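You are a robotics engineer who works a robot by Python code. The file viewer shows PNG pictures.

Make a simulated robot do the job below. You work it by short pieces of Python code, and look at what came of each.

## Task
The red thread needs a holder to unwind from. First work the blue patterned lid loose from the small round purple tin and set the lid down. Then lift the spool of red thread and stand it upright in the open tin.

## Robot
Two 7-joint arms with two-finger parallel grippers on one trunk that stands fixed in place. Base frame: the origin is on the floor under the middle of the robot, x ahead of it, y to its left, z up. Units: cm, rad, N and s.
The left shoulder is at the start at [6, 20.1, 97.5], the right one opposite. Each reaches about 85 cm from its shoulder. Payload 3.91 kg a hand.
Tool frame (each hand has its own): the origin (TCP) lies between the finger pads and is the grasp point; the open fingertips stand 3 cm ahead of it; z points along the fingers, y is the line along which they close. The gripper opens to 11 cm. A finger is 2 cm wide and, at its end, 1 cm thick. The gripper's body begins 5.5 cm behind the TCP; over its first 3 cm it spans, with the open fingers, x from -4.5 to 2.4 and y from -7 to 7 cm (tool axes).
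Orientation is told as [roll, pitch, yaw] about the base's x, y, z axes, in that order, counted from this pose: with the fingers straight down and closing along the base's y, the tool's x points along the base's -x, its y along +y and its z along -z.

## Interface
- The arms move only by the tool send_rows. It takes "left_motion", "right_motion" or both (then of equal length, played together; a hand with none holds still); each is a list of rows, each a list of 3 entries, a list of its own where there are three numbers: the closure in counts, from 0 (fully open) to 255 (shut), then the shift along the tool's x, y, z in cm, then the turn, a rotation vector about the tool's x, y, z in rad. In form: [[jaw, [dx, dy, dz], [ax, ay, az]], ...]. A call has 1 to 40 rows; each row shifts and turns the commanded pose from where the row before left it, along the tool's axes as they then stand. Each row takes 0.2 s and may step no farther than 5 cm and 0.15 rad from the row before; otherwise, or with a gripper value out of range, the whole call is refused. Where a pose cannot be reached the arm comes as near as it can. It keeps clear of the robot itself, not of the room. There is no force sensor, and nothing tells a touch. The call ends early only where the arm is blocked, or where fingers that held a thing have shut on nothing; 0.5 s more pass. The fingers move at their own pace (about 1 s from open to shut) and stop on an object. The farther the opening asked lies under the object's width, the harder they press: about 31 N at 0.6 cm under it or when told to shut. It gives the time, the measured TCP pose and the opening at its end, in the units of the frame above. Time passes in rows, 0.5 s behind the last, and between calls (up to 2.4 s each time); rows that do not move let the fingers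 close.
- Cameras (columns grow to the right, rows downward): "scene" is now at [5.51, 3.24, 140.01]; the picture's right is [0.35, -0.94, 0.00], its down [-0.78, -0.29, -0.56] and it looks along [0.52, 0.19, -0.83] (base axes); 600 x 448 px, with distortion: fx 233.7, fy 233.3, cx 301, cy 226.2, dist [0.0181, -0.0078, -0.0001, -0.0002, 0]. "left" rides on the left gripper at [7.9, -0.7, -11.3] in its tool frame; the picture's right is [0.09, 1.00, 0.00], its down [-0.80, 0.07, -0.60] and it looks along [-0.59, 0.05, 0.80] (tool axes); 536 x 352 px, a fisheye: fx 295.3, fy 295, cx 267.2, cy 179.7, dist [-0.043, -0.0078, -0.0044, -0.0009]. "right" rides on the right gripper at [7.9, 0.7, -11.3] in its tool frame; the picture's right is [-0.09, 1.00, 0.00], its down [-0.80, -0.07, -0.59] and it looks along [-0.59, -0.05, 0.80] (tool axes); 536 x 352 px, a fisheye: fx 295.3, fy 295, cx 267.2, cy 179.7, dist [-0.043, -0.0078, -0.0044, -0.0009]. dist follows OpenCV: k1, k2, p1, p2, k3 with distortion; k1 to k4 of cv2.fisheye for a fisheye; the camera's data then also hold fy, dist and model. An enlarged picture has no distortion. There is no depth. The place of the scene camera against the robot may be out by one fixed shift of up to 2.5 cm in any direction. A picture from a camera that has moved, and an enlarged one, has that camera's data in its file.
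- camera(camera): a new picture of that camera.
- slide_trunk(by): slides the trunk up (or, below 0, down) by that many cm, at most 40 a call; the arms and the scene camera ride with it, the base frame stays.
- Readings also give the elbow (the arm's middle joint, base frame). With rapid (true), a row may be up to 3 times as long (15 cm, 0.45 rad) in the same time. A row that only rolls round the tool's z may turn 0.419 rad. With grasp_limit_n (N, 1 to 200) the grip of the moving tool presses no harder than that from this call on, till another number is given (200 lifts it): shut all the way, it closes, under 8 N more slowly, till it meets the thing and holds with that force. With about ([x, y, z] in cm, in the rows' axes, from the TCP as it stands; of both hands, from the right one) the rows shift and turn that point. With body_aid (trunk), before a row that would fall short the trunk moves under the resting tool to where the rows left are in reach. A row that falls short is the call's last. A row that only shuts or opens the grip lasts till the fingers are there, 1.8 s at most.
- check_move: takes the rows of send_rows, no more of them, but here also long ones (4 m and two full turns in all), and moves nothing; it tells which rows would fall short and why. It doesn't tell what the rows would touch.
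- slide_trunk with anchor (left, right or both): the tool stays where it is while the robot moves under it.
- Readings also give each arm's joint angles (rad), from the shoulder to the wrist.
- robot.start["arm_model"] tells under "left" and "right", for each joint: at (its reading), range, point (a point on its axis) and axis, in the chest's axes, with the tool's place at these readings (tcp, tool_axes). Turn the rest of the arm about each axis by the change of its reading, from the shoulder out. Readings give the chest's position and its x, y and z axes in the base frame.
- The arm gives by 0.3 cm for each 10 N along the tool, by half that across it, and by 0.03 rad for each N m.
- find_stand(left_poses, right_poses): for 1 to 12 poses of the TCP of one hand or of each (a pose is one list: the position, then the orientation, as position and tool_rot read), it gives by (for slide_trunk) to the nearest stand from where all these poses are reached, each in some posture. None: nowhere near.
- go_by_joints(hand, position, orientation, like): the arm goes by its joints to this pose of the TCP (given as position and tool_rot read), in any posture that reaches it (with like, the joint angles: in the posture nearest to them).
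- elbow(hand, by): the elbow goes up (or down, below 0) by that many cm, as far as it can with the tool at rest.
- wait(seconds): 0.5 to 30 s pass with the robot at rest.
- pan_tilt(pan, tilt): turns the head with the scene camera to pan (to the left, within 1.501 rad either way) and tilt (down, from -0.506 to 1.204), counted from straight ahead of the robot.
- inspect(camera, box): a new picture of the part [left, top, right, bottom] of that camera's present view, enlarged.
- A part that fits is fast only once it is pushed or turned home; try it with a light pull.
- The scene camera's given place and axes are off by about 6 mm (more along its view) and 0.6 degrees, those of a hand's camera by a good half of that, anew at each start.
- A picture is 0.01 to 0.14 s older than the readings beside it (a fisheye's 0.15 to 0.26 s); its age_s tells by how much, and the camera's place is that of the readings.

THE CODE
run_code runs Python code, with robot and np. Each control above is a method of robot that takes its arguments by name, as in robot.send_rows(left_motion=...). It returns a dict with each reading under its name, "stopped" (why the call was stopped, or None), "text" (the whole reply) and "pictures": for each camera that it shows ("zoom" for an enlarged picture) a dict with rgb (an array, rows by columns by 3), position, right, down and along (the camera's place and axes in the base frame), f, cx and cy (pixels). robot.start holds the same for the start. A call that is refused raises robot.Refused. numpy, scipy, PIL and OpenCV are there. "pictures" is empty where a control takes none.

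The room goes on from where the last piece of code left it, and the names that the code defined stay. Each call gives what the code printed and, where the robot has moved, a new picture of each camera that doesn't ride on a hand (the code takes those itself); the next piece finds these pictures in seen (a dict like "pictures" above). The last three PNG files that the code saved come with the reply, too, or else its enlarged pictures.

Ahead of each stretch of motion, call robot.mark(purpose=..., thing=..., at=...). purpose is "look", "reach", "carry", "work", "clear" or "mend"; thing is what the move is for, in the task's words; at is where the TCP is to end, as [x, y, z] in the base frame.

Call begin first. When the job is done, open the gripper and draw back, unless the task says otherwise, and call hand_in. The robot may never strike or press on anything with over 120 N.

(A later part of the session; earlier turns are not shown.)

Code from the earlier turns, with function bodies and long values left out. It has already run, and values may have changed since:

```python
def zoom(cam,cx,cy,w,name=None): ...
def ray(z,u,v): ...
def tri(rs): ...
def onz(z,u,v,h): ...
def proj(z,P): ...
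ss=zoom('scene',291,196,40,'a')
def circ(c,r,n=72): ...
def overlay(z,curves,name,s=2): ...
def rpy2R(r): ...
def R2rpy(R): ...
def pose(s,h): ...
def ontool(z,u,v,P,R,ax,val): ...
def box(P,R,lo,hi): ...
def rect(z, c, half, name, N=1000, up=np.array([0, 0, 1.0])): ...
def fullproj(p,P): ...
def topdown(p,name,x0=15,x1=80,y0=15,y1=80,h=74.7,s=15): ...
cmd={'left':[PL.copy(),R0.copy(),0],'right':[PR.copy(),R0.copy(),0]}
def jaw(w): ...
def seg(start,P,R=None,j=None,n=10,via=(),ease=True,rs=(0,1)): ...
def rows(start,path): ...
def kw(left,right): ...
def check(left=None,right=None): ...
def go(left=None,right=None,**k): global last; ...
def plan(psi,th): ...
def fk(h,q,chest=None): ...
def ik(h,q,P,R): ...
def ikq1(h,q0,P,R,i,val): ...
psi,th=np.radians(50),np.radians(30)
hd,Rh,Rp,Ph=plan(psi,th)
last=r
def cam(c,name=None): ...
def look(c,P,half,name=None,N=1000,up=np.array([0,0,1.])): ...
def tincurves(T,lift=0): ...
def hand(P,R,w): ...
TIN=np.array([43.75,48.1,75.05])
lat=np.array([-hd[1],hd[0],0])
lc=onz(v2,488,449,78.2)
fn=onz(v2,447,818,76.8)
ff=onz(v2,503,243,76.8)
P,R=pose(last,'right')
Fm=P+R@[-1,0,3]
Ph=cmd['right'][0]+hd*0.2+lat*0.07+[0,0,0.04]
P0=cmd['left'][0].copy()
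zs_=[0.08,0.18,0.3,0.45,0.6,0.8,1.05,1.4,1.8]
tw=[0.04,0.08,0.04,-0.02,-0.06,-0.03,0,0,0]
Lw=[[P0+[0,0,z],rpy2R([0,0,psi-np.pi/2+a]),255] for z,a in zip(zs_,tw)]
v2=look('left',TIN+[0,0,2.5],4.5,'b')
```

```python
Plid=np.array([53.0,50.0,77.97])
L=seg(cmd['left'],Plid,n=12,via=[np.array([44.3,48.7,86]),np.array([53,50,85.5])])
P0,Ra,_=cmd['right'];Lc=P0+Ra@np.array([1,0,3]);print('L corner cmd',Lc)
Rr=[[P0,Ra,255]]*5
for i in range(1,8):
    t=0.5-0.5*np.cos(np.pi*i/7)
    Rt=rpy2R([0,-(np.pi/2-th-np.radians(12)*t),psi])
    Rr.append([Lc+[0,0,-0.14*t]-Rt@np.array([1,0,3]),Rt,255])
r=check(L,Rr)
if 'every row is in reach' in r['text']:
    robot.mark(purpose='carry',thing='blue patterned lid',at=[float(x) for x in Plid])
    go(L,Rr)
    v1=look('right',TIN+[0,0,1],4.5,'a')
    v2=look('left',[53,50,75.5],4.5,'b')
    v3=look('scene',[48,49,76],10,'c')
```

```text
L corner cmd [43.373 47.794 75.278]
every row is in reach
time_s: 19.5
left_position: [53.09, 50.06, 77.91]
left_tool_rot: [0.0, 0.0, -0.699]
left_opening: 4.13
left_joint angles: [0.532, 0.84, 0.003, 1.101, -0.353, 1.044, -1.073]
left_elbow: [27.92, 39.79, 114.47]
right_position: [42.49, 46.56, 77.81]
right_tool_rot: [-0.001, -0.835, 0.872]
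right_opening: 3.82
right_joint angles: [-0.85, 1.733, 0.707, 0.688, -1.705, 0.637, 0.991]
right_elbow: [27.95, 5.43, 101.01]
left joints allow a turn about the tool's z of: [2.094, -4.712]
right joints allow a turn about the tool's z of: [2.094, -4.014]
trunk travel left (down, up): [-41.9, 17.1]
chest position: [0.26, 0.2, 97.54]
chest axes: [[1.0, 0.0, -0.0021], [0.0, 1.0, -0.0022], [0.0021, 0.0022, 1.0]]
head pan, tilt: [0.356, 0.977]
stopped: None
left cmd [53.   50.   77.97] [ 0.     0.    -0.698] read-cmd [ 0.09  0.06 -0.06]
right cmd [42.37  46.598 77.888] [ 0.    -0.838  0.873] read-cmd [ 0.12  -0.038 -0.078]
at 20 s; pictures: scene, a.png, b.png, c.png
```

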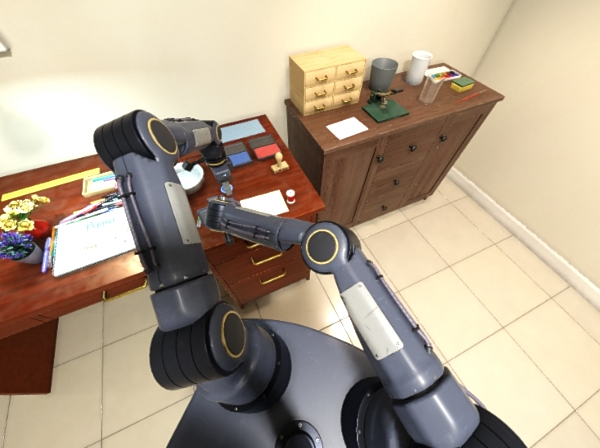

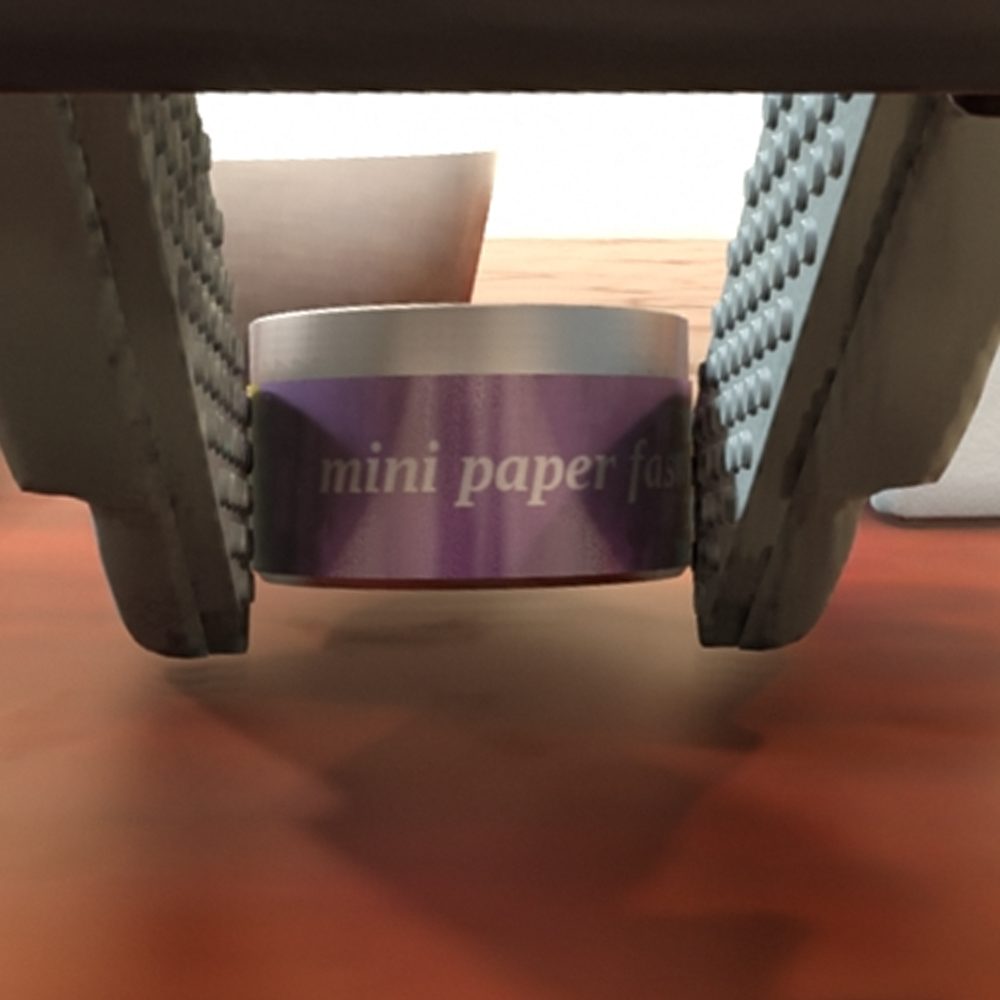

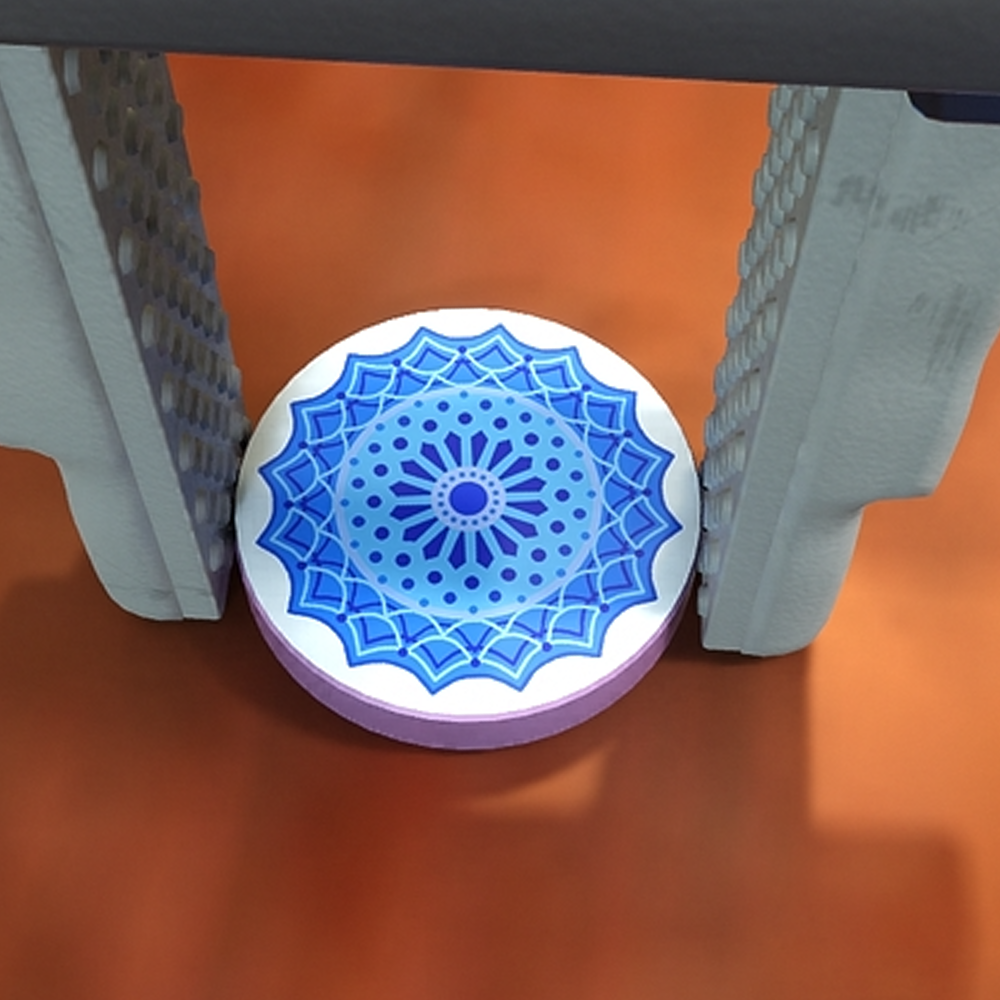

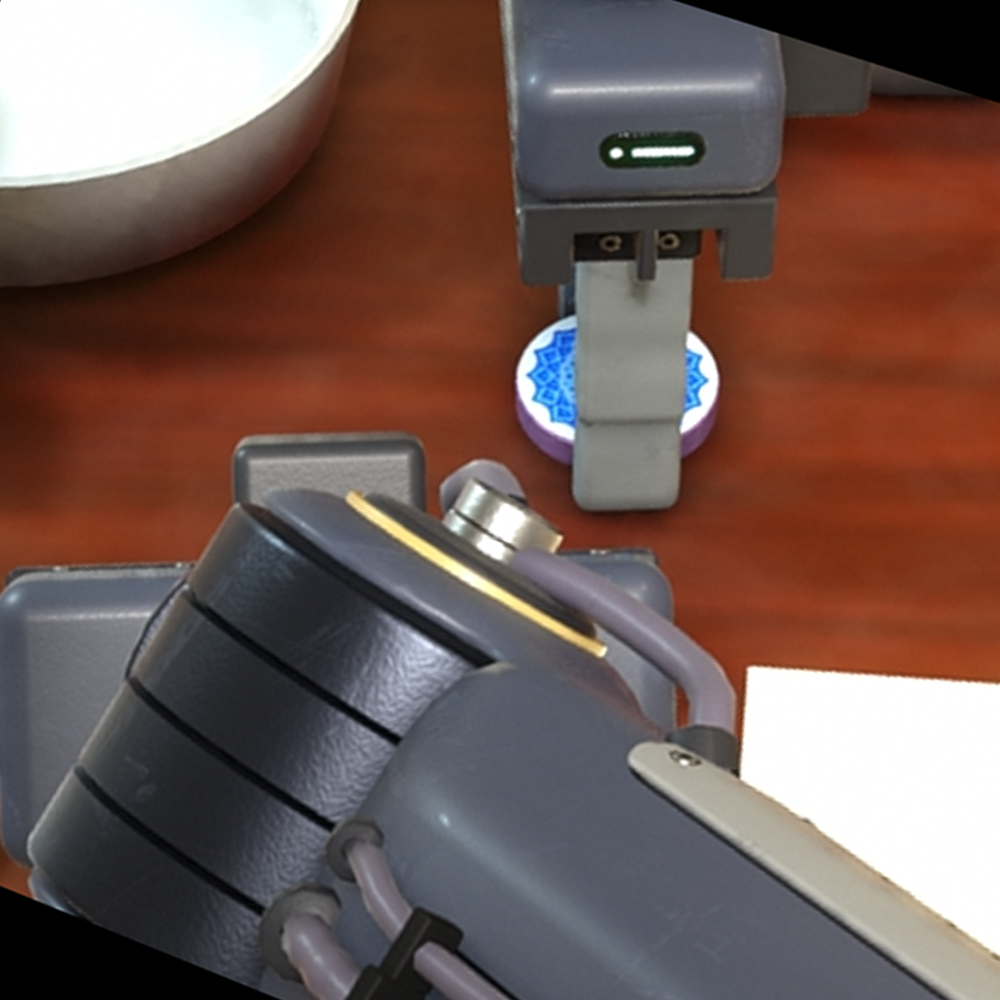

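```python
robot.mark(purpose='clear',thing='blue patterned lid and purple tin',at=[float(x) for x in cmd['left'][0]])
L=[[cmd['left'][0],cmd['left'][1],jaw(w)] for w in(4.5,5.2,5.8)]
Rr=[[cmd['right'][0],cmd['right'][1],jaw(w)] for w in(4.3,4.8,5.8)]
go(L,Rr)
v1=look('right',TIN+[0,0,1],4.5,'a')
v2=look('left',[53,50,75.5],4.5,'b')
v3=look('scene',[56.3,26,77],5)
c=onz(ss,290,171.5,79.4);print(c)
overlay(ss,[circ(c,1.43),circ(c-[0,0,0.4],1.43),circ(c-[0,0,4.4],1.43),circ(c-[0,0,4.0],1.28)],'c')
```

```text
time_s: 21.1
left_position: [53.13, 50.03, 77.92]
left_tool_rot: [-0.001, 0.001, -0.7]
left_opening: 5.8
left_joint angles: [0.531, 0.841, 0.003, 1.096, -0.351, 1.051, -1.075]
left_elbow: [27.64, 39.74, 114.35]
right_position: [42.45, 46.56, 77.84]
right_tool_rot: [-0.007, -0.836, 0.876]
right_opening: 5.81
right_joint angles: [-0.852, 1.731, 0.702, 0.691, -1.709, 0.637, 1.0]
right_elbow: [27.95, 5.43, 101.01]
left joints allow a turn about the tool's z of: [2.094, -4.712]
right joints allow a turn about the tool's z of: [2.094, -4.014]
trunk travel left (down, up): [-41.9, 17.1]
chest position: [0.27, 0.19, 97.53]
chest axes: [[1.0, 0.0, -0.0021], [0.0, 1.0, -0.0022], [0.0021, 0.0022, 1.0]]
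head pan, tilt: [0.356, 0.977]
stopped: None
left cmd [53.   50.   77.97] [ 0.     0.    -0.698] read-cmd [ 0.13  0.03 -0.05]
right cmd [42.37  46.598 77.888] [ 0.    -0.838  0.873] read-cmd [ 0.08  -0.038 -0.048]
[55.618 25.782 79.4  ]
at 21 s; pictures: scene, a.png, b.png, c.png
```

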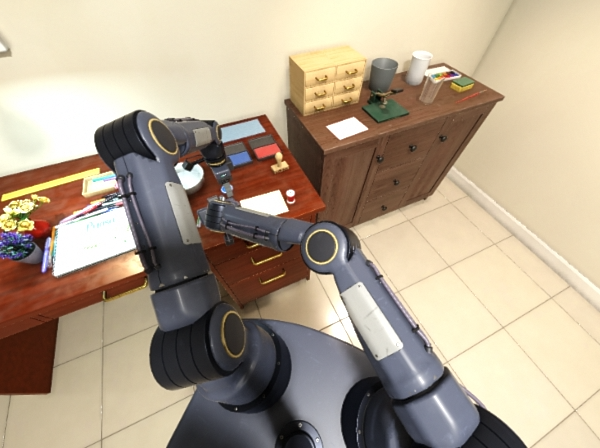

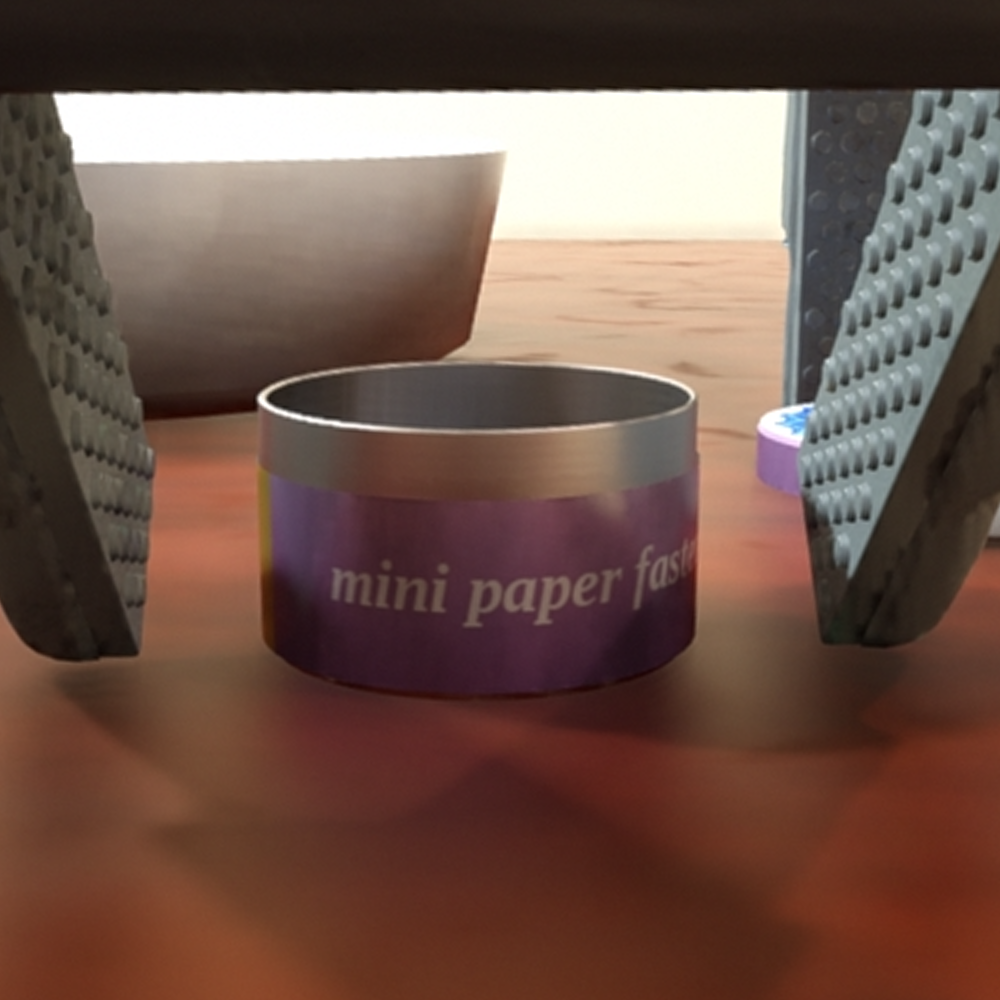

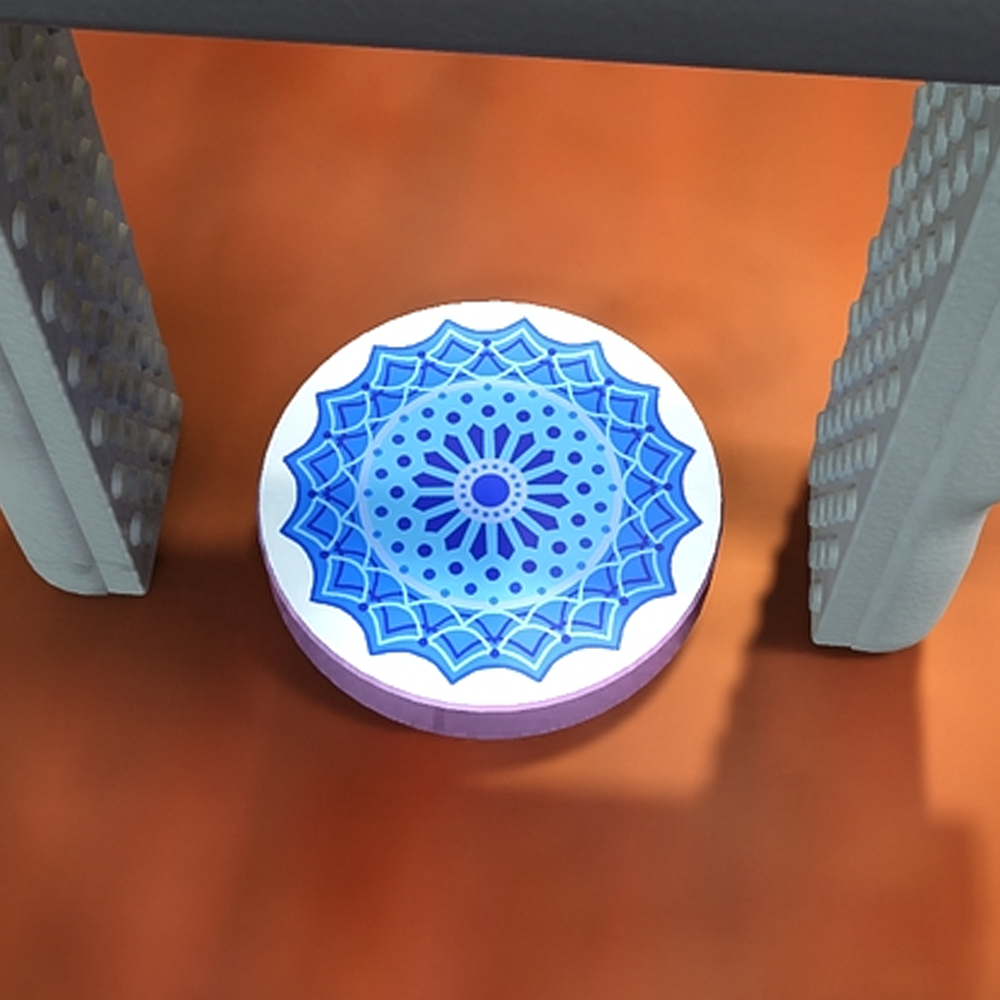

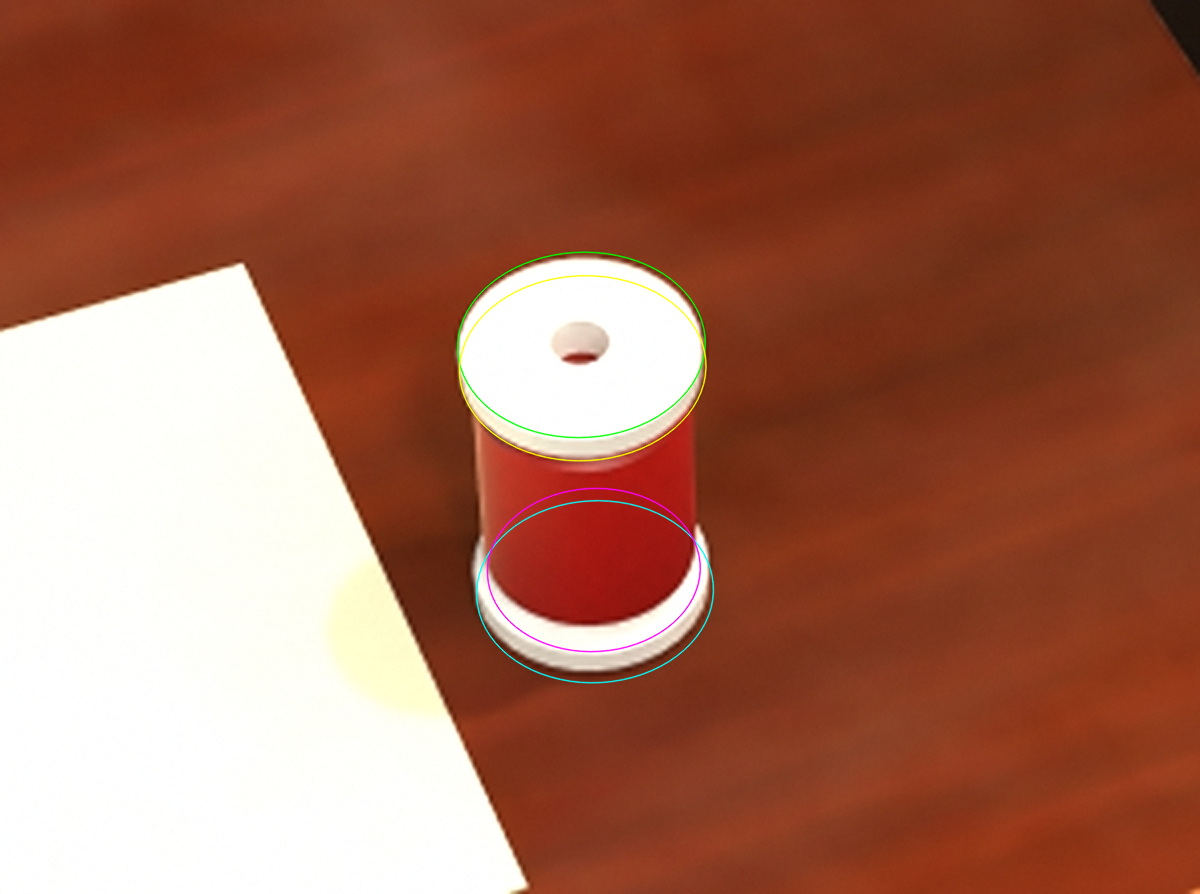

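```python
vtin=v1
SP=np.array([56.3,25.9,79.2])
Pspre=SP+[0,0,3+1.5]
N=18
L=seg(cmd['left'],Pspre,Rp,jaw(5.8),N,via=[cmd['left'][0]+[0,0,9],cmd['left'][0]+[1,-3,12],Pspre+[0,0,5]])
Prest=np.array([38.,8.,90.])
Rrest=rpy2R([0,-0.55,0.45])
P0=cmd['right'][0]
Rr=seg(cmd['right'],Prest,Rrest,None,N-2,via=[P0-hd*7+[0,0,7],np.array([39,28,88])],rs=(0.2,1))
check(L,Rr)
print([np.abs([[np.linalg.norm(r[1]),np.linalg.norm(r[2])] for r in rows(cmd[h],p)]).max(0) for h,p in(('left',L),('right',Rr))])
ql,qr=last['left_joint angles'],last['right_joint angles']
def chain(h,q):
    p,r,pts=fk(h,q);k=[pts[1],pts[3],pts[5],p];return np.vstack([np.linspace(a,b,12) for a,b in zip(k,k[1:])])
for i in range(N):
    a=L[i];b=Rr[min(i,len(Rr)-1)]
    ql,_=ik('left',ql,a[0],a[1]);qr,_=ik('right',qr,b[0],b[1])
    d=np.linalg.norm(chain('left',ql)[:,None]-chain('right',qr)[None],axis=2).min()
    print(i+1,a[0],b[0],'min dist %.1f'%d,qr)
print(ql)
```

```text
every row is in reach
[array([3.412, 0.   ]), array([4.328, 0.062])]
1 [53.    49.999 78.241] [42.242 46.442 78.089] min dist 11.3 [-0.851  1.736  0.707  0.685 -1.702  0.637  0.991]
2 [53.005 49.982 79.023] [41.88  45.952 78.671] min dist 11.8 [-0.84   1.705  0.694  0.742 -1.72   0.644  1.033]
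3 [53.027 49.902 80.222] [41.348 45.076 79.577] min dist 12.7 [-0.823  1.655  0.678  0.83  -1.747  0.653  1.096]
4 [53.083 49.667 81.699] [40.731 43.739 80.722] min dist 13.7 [-0.802  1.592  0.664  0.938 -1.775  0.669  1.168]
5 [53.194 49.137 83.29 ] [40.119 41.869 82.009] min dist 15.0 [-0.776  1.521  0.657  1.054 -1.793  0.698  1.24 ]
6 [53.379 48.143 84.823] [39.584 39.415 83.341] min dist 16.4 [-0.744  1.443  0.656  1.178 -1.798  0.737  1.307]
7 [53.646 46.537 86.15 ] [39.167 36.371 84.632] min dist 16.0 [-0.705  1.359  0.662  1.305 -1.787  0.779  1.367]
8 [53.995 44.249 87.152] [38.873 32.788 85.819] min dist 15.8 [-0.658  1.272  0.671  1.433 -1.764  0.82   1.42 ]
9 [54.406 41.344 87.761] [38.678 28.788 86.864] min dist 16.1 [-0.602  1.181  0.684  1.559 -1.729  0.856  1.463]
10 [54.846 38.035 87.956] [38.545 24.554 87.749] min dist 17.1 [-0.54   1.09   0.699  1.677 -1.686  0.882  1.495]
11 [55.273 34.655 87.767] [38.436 20.319 88.472] min dist 18.5 [-0.473  1.001  0.716  1.785 -1.637  0.898  1.513]
12 [55.647 31.575 87.263] [38.327 16.348 89.041] min dist 20.1 [-0.405  0.917  0.733  1.877 -1.588  0.905  1.518]
13 [55.938 29.1   86.545] [38.212 12.911 89.469] min dist 21.8 [-0.341  0.844  0.75   1.951 -1.541  0.904  1.511]
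14 [56.133 27.392 85.73 ] [38.105 10.254 89.767] min dist 23.1 [-0.288  0.786  0.763  2.005 -1.502  0.899  1.498]
15 [56.242 26.422 84.939] [38.028  8.575 89.942] min dist 24.0 [-0.253  0.748  0.772  2.037 -1.476  0.895  1.486]
16 [56.288 26.011 84.283] [38.  8. 90.] min dist 24.3 [-0.24   0.735  0.775  2.047 -1.467  0.893  1.481]
17 [56.299 25.907 83.851] [38.  8. 90.] min dist 24.2 [-0.24   0.735  0.775  2.047 -1.467  0.893  1.481]
18 [56.3 25.9 83.7] [38.  8. 90.] min dist 24.2 [-0.24   0.735  0.775  2.047 -1.467  0.893  1.481]
[ 0.07   0.775  0.01   1.337 -0.413  1.047 -0.549]
at 21 s; pictures: scene
```

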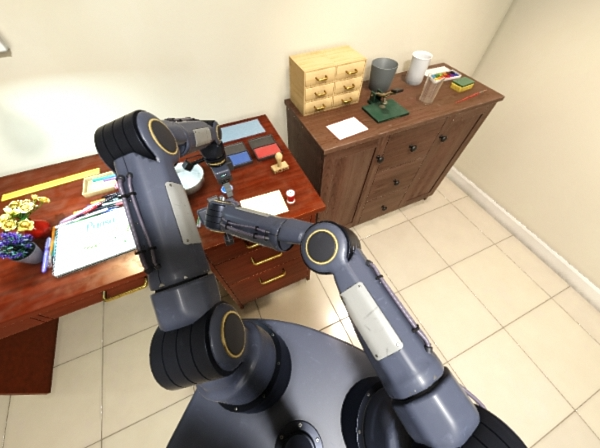

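```python
robot.mark(purpose='reach',thing='spool of red thread',at=[float(x) for x in SP+[0,0,1.9]])
go(L,Rr)
P,R=pose(last,'left');w=last['left_opening']
def spool(T): return [circ(T,1.44),circ(T-[0,0,4.2],1.44)]
v2=look('left',SP,4.5);overlay(v2,spool(SP)+hand(P,R,w),'a',s=1)
v3=look('scene',SP,6);overlay(v3,spool(SP)+hand(P,R,w),'b',s=1)
vt=look('scene',TIN+[0,0,1],4,'c')
```

```text
time_s: 25.4
left_position: [56.43, 25.73, 83.73]
left_tool_rot: [-0.003, 0.001, -0.698]
left_opening: 5.83
left_joint angles: [0.059, 0.766, 0.007, 1.34, -0.408, 1.054, -0.546]
left_elbow: [29.24, 29.83, 119.96]
right_position: [38.14, 8.11, 90.03]
right_tool_rot: [0.004, -0.549, 0.45]
right_opening: 5.81
right_joint angles: [-0.248, 0.716, 0.764, 2.049, -1.449, 0.878, 1.47]
right_elbow: [27.31, -23.69, 123.4]
left joints allow a turn about the tool's z of: [2.793, -4.189]
right joints allow a turn about the tool's z of: [1.571, -4.363]
trunk travel left (down, up): [-41.9, 17.1]
chest position: [0.23, 0.02, 97.44]
chest axes: [[1.0, 0.0, -0.0022], [0.0, 1.0, -0.0006], [0.0022, 0.0006, 1.0]]
head pan, tilt: [0.356, 0.977]
stopped: None
left cmd [56.3 25.9 83.7] [ 0.     0.    -0.698] read-cmd [ 0.13 -0.17  0.03]
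right cmd [38.  8. 90.] [ 0.   -0.55  0.45] read-cmd [0.14 0.11 0.03]
at 25 s; pictures: scene, a.png, b.png, c.png
```

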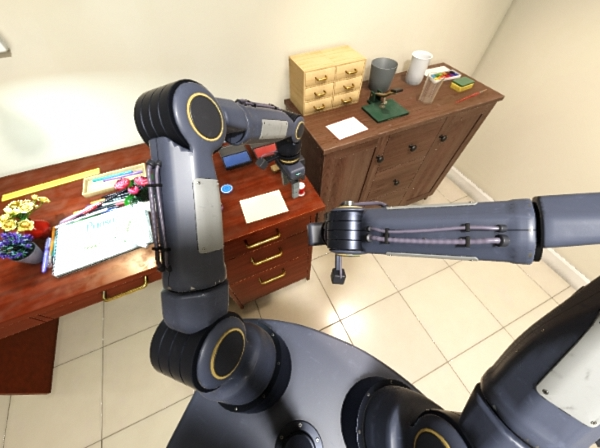

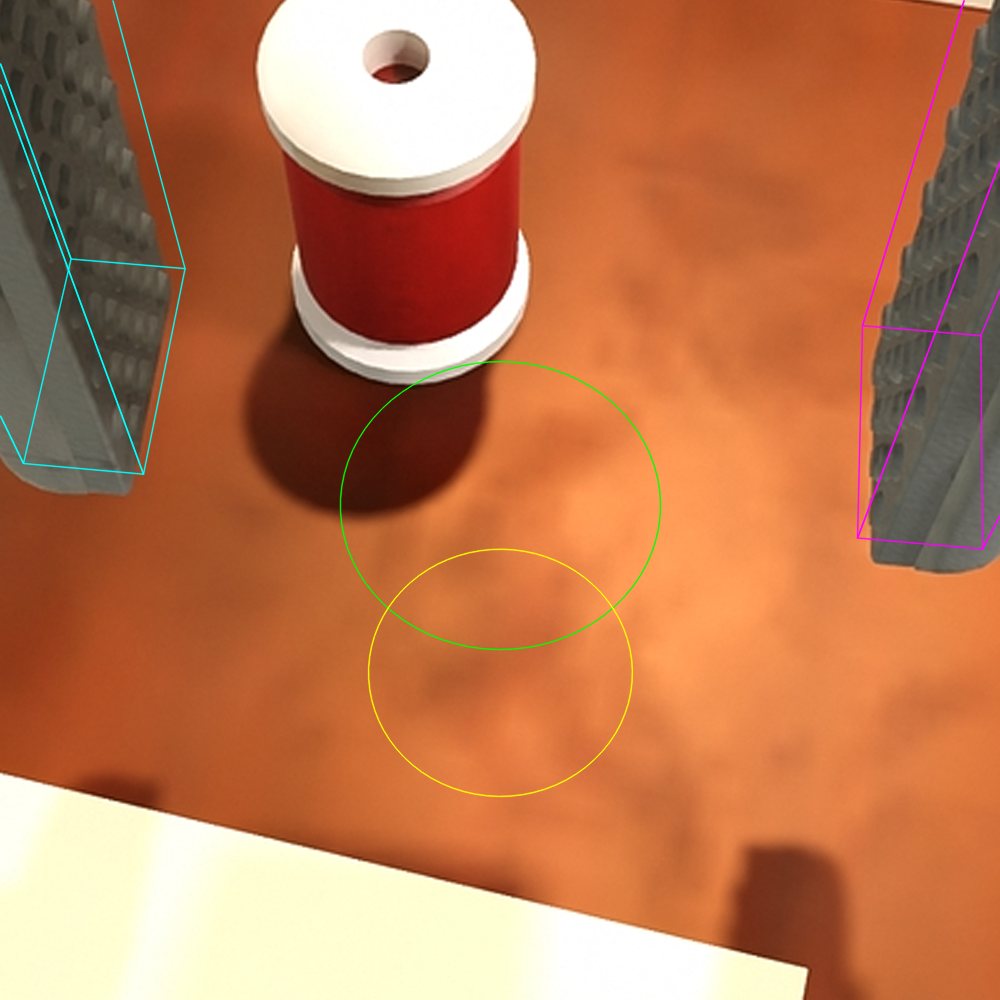

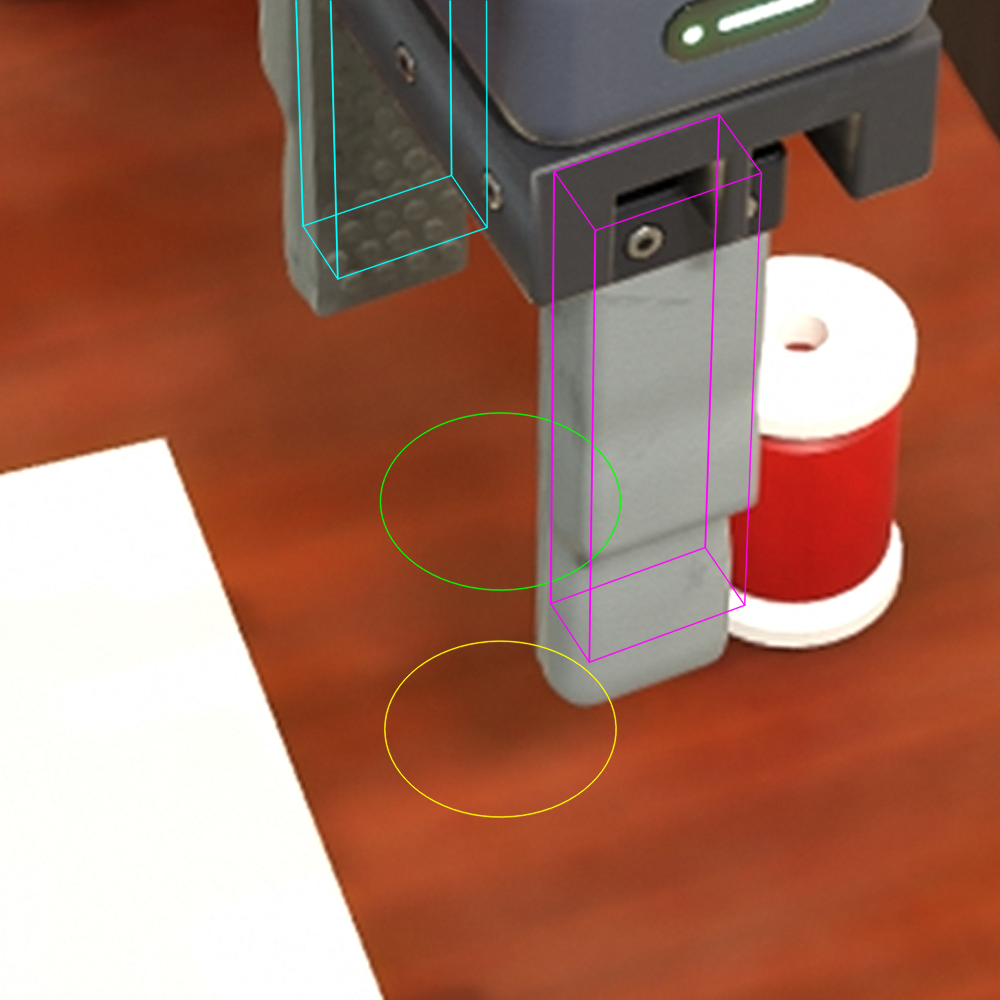

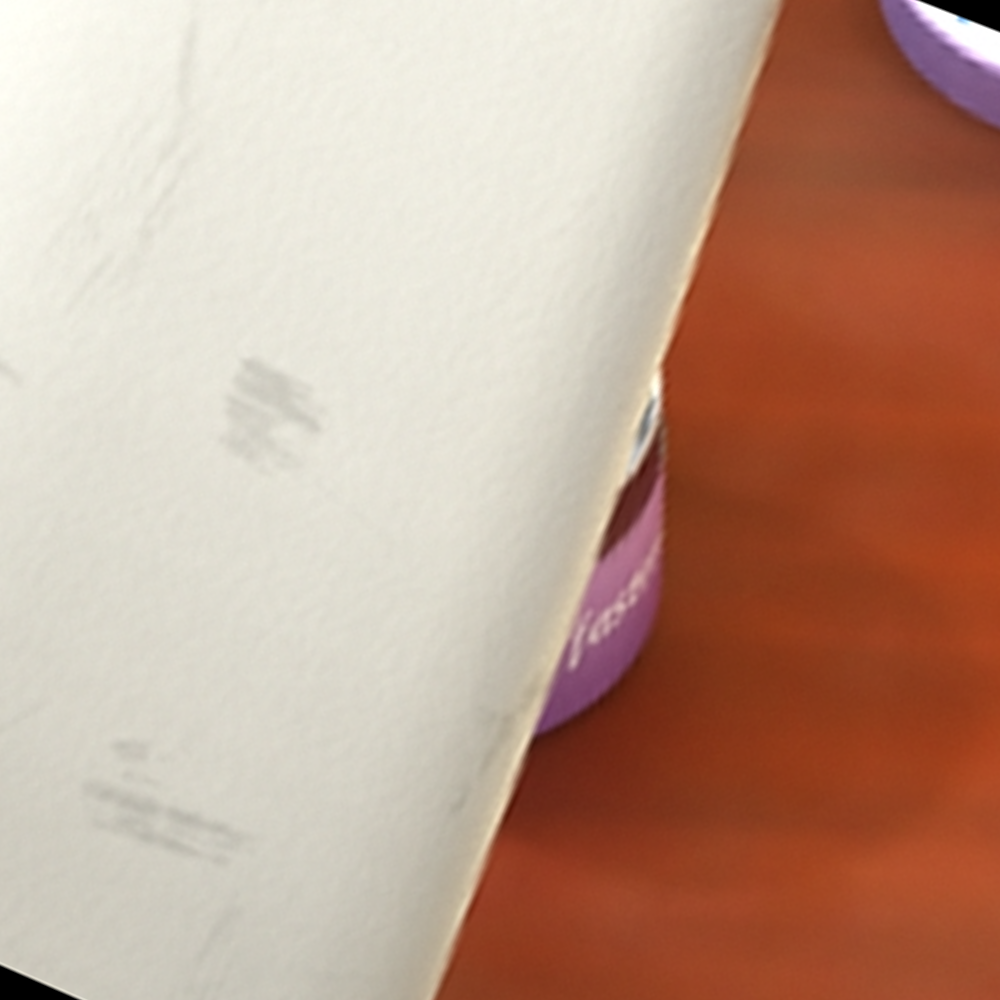

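```python
print(onz(v2,396,56,79.2), onz(v3,801,333,79.2), tri([ray(v2,396,56),ray(v3,801,333)]))
SP2=onz(v2,396,56,79.2)
v4=look('left',SP2-[0,0,2],4);overlay(v4,spool(SP2),'a',s=1)
cl=cam('left','b');cr=cam('right','c')
```

```text
[61.023 23.958 79.2  ] [60.346 23.666 79.2  ] (array([61.129, 23.847, 78.662]), [np.float64(0.22721223466877863), np.float64(0.22721223466877652)])
at 25 s; pictures: a.png, b.png, c.png
```

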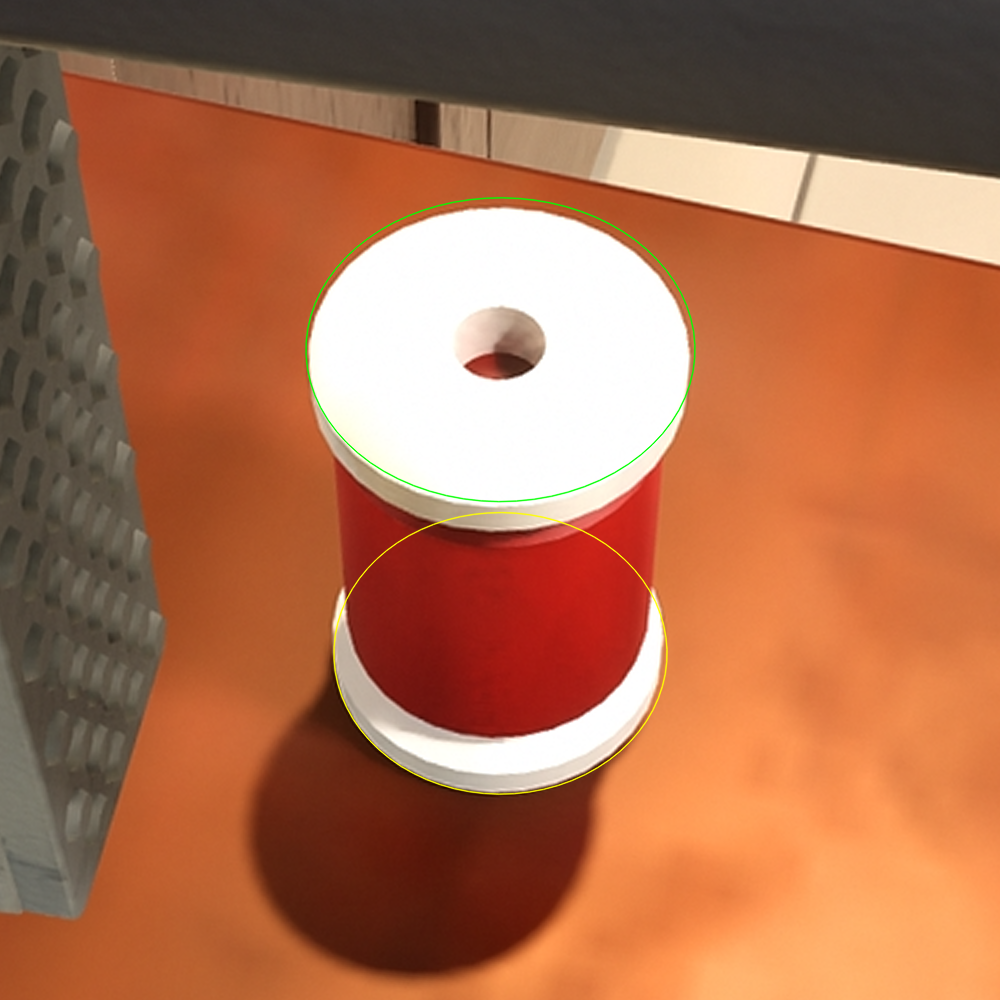

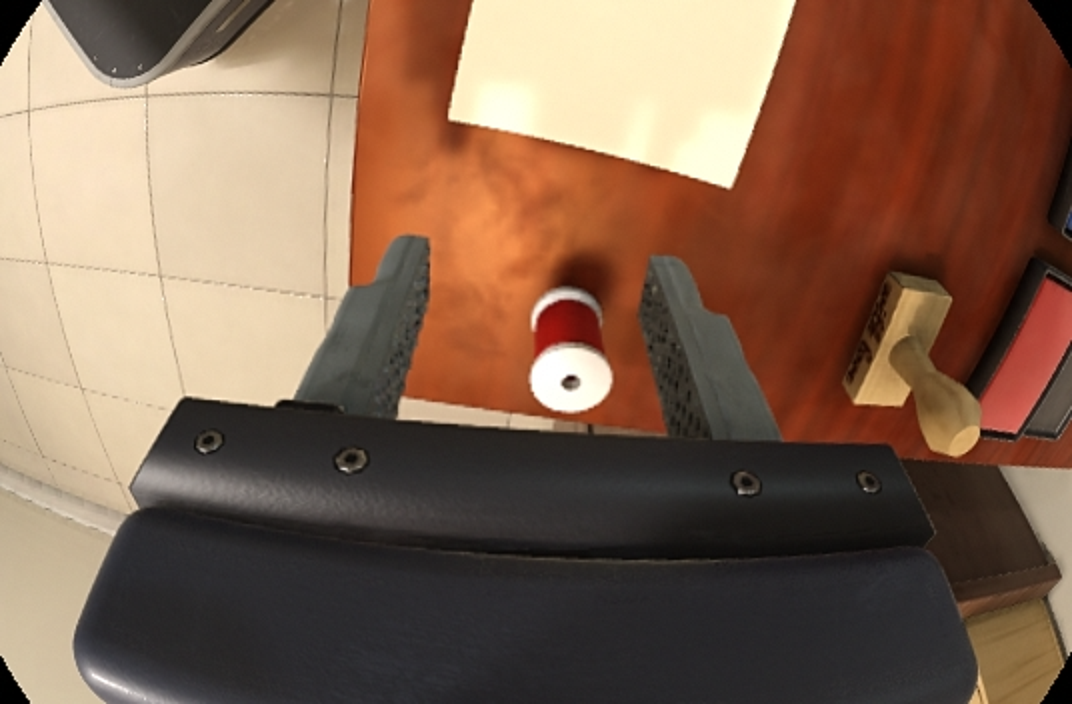

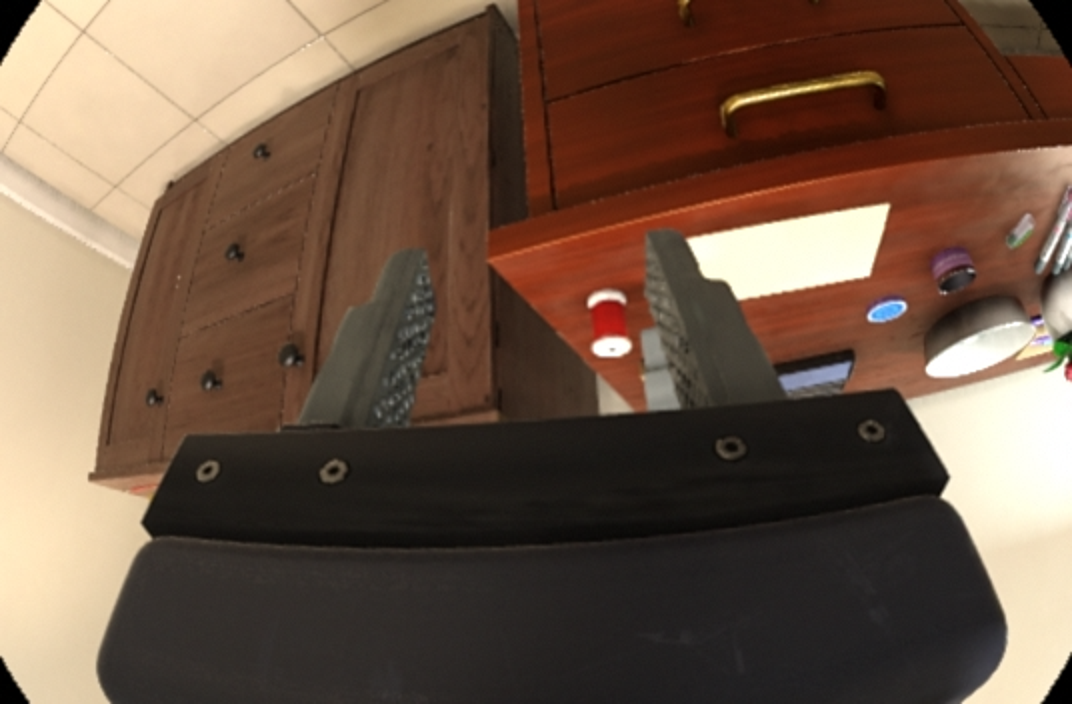

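```python
SP=np.array([61.08,23.88,79.2])
Pg=np.array([61.03,23.93,80.95])
robot.mark(purpose='reach',thing='spool of red thread',at=[float(x) for x in Pg])
L=seg(cmd['left'],Pg,Rp,jaw(5.0),7,via=[Pg+[0,0,2.75]])
r=check(L)
if 'every row is in reach' in r['text']:
    go(L)
    P,R=pose(last,'left');w=last['left_opening']
    v2=look('left',SP-[0,0,1.5],4);overlay(v2,spool(SP)+hand(P,R,w),'a',s=1)
    v3=look('right',SP-[0,0,1.5],5);overlay(v3,spool(SP)+hand(P,R,w),'b',s=1)
```

```text
every row is in reach
time_s: 27.2
left_position: [61.07, 23.77, 81.09]
left_tool_rot: [-0.001, 0.001, -0.698]
left_opening: 4.9
left_joint angles: [0.04, 0.941, 0.009, 1.121, -0.403, 1.103, -0.545]
left_elbow: [33.51, 28.11, 115.74]
right_position: [38.14, 8.11, 90.04]
right_tool_rot: [0.004, -0.549, 0.45]
right_opening: 5.81
right_joint angles: [-0.248, 0.716, 0.764, 2.049, -1.449, 0.878, 1.47]
right_elbow: [27.31, -23.69, 123.4]
left joints allow a turn about the tool's z of: [2.618, -4.014]
trunk travel left (down, up): [-41.9, 17.1]
chest position: [0.24, 0.01, 97.44]
chest axes: [[1.0, 0.0, -0.0023], [0.0, 1.0, -0.0005], [0.0023, 0.0005, 1.0]]
head pan, tilt: [0.356, 0.977]
stopped: None
left cmd [61.03 23.93 80.95] [ 0.     0.    -0.698] read-cmd [ 0.04 -0.16  0.14]
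right cmd [38.  8. 90.] [ 0.   -0.55  0.45] read-cmd [0.14 0.11 0.04]
at 27 s; pictures: scene, a.png, b.png
```

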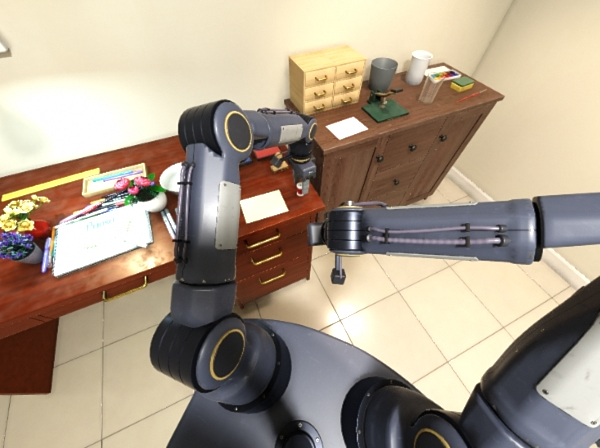

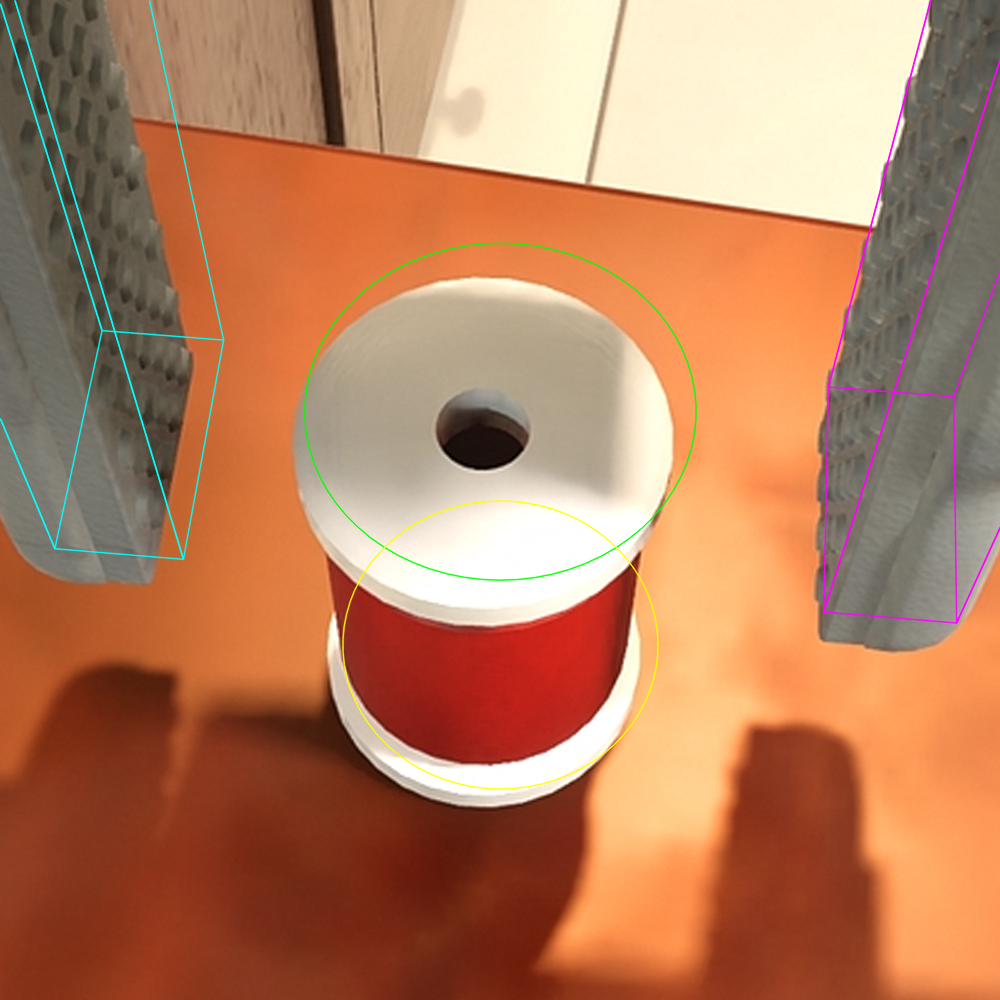

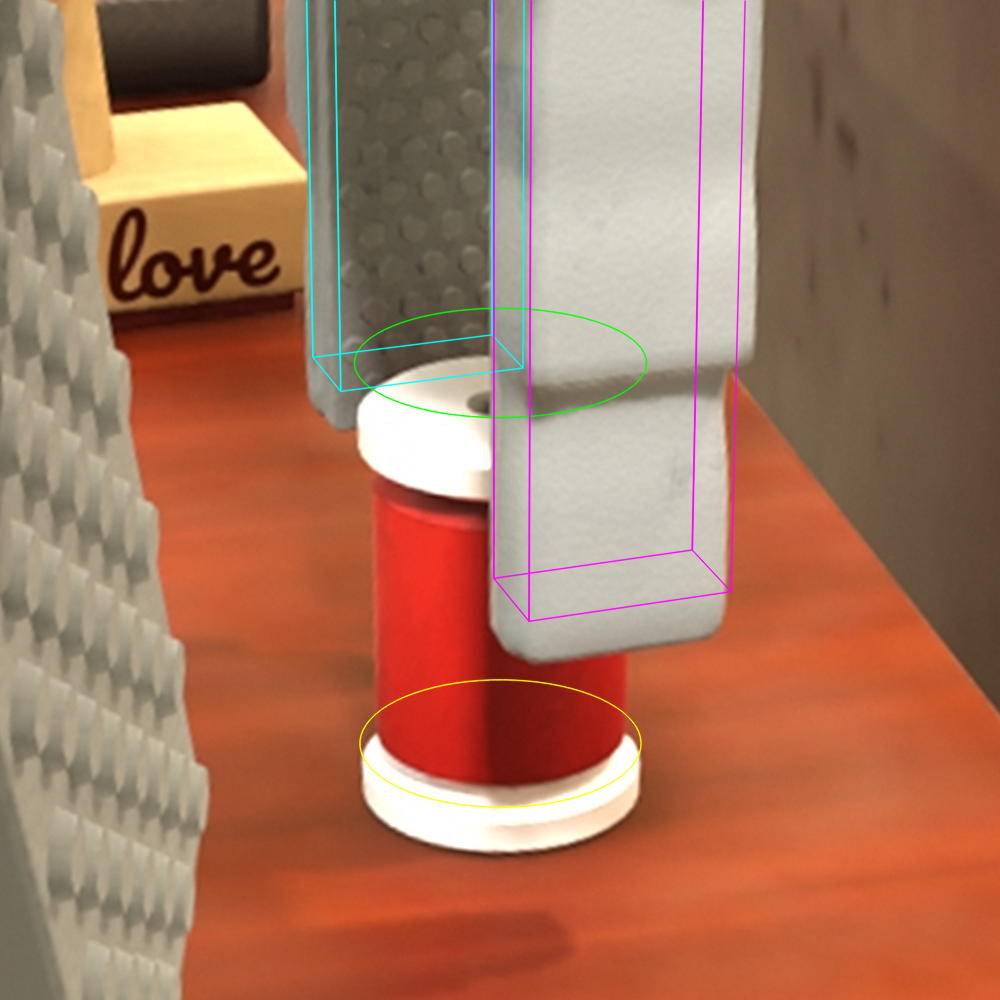

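```python
Pg=cmd['left'][0]+hd*0.08+[0,0,-0.1]
robot.mark(purpose='reach',thing='spool of red thread',at=[float(x) for x in Pg])
go([[Pg,Rp,jaw(4.0)],[Pg,Rp,255],[Pg,Rp,255]],grasp_limit_n=12)
sg=last
v2=look('left',SP-[0,0,1.5],4,'a')
v3=look('right',SP-[0,0,1.5],5,'b')
TIN=np.array([43.84,48.2,75.0])
vt=look('right',TIN+[0,0,1],4);overlay(vt,[circ(TIN+[0,0,2.25-0.42],1.98),circ(TIN-[0,0,0.42],2.0)],'c',s=1)
```

```text
time_s: 29.1
left_position: [61.07, 23.95, 80.94]
left_tool_rot: [-0.003, 0.001, -0.698]
left_opening: 2.7
left_joint angles: [0.042, 0.942, 0.01, 1.115, -0.401, 1.105, -0.548]
left_elbow: [33.45, 28.08, 115.86]
right_position: [38.14, 8.11, 90.03]
right_tool_rot: [0.004, -0.549, 0.45]
right_opening: 5.81
right_joint angles: [-0.248, 0.716, 0.764, 2.049, -1.449, 0.878, 1.47]
right_elbow: [27.31, -23.69, 123.4]
left joints allow a turn about the tool's z of: [2.618, -4.014]
trunk travel left (down, up): [-41.9, 17.1]
chest position: [0.25, 0.01, 97.44]
chest axes: [[1.0, 0.0, -0.0023], [0.0, 1.0, -0.0005], [0.0023, 0.0005, 1.0]]
head pan, tilt: [0.356, 0.977]
stopped: None
left cmd [61.081 23.991 80.85 ] [ 0.     0.    -0.698] read-cmd [-0.011 -0.041  0.09 ]
right cmd [38.  8. 90.] [ 0.   -0.55  0.45] read-cmd [0.14 0.11 0.03]
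at 29 s; pictures: scene, a.png, b.png, c.png
```

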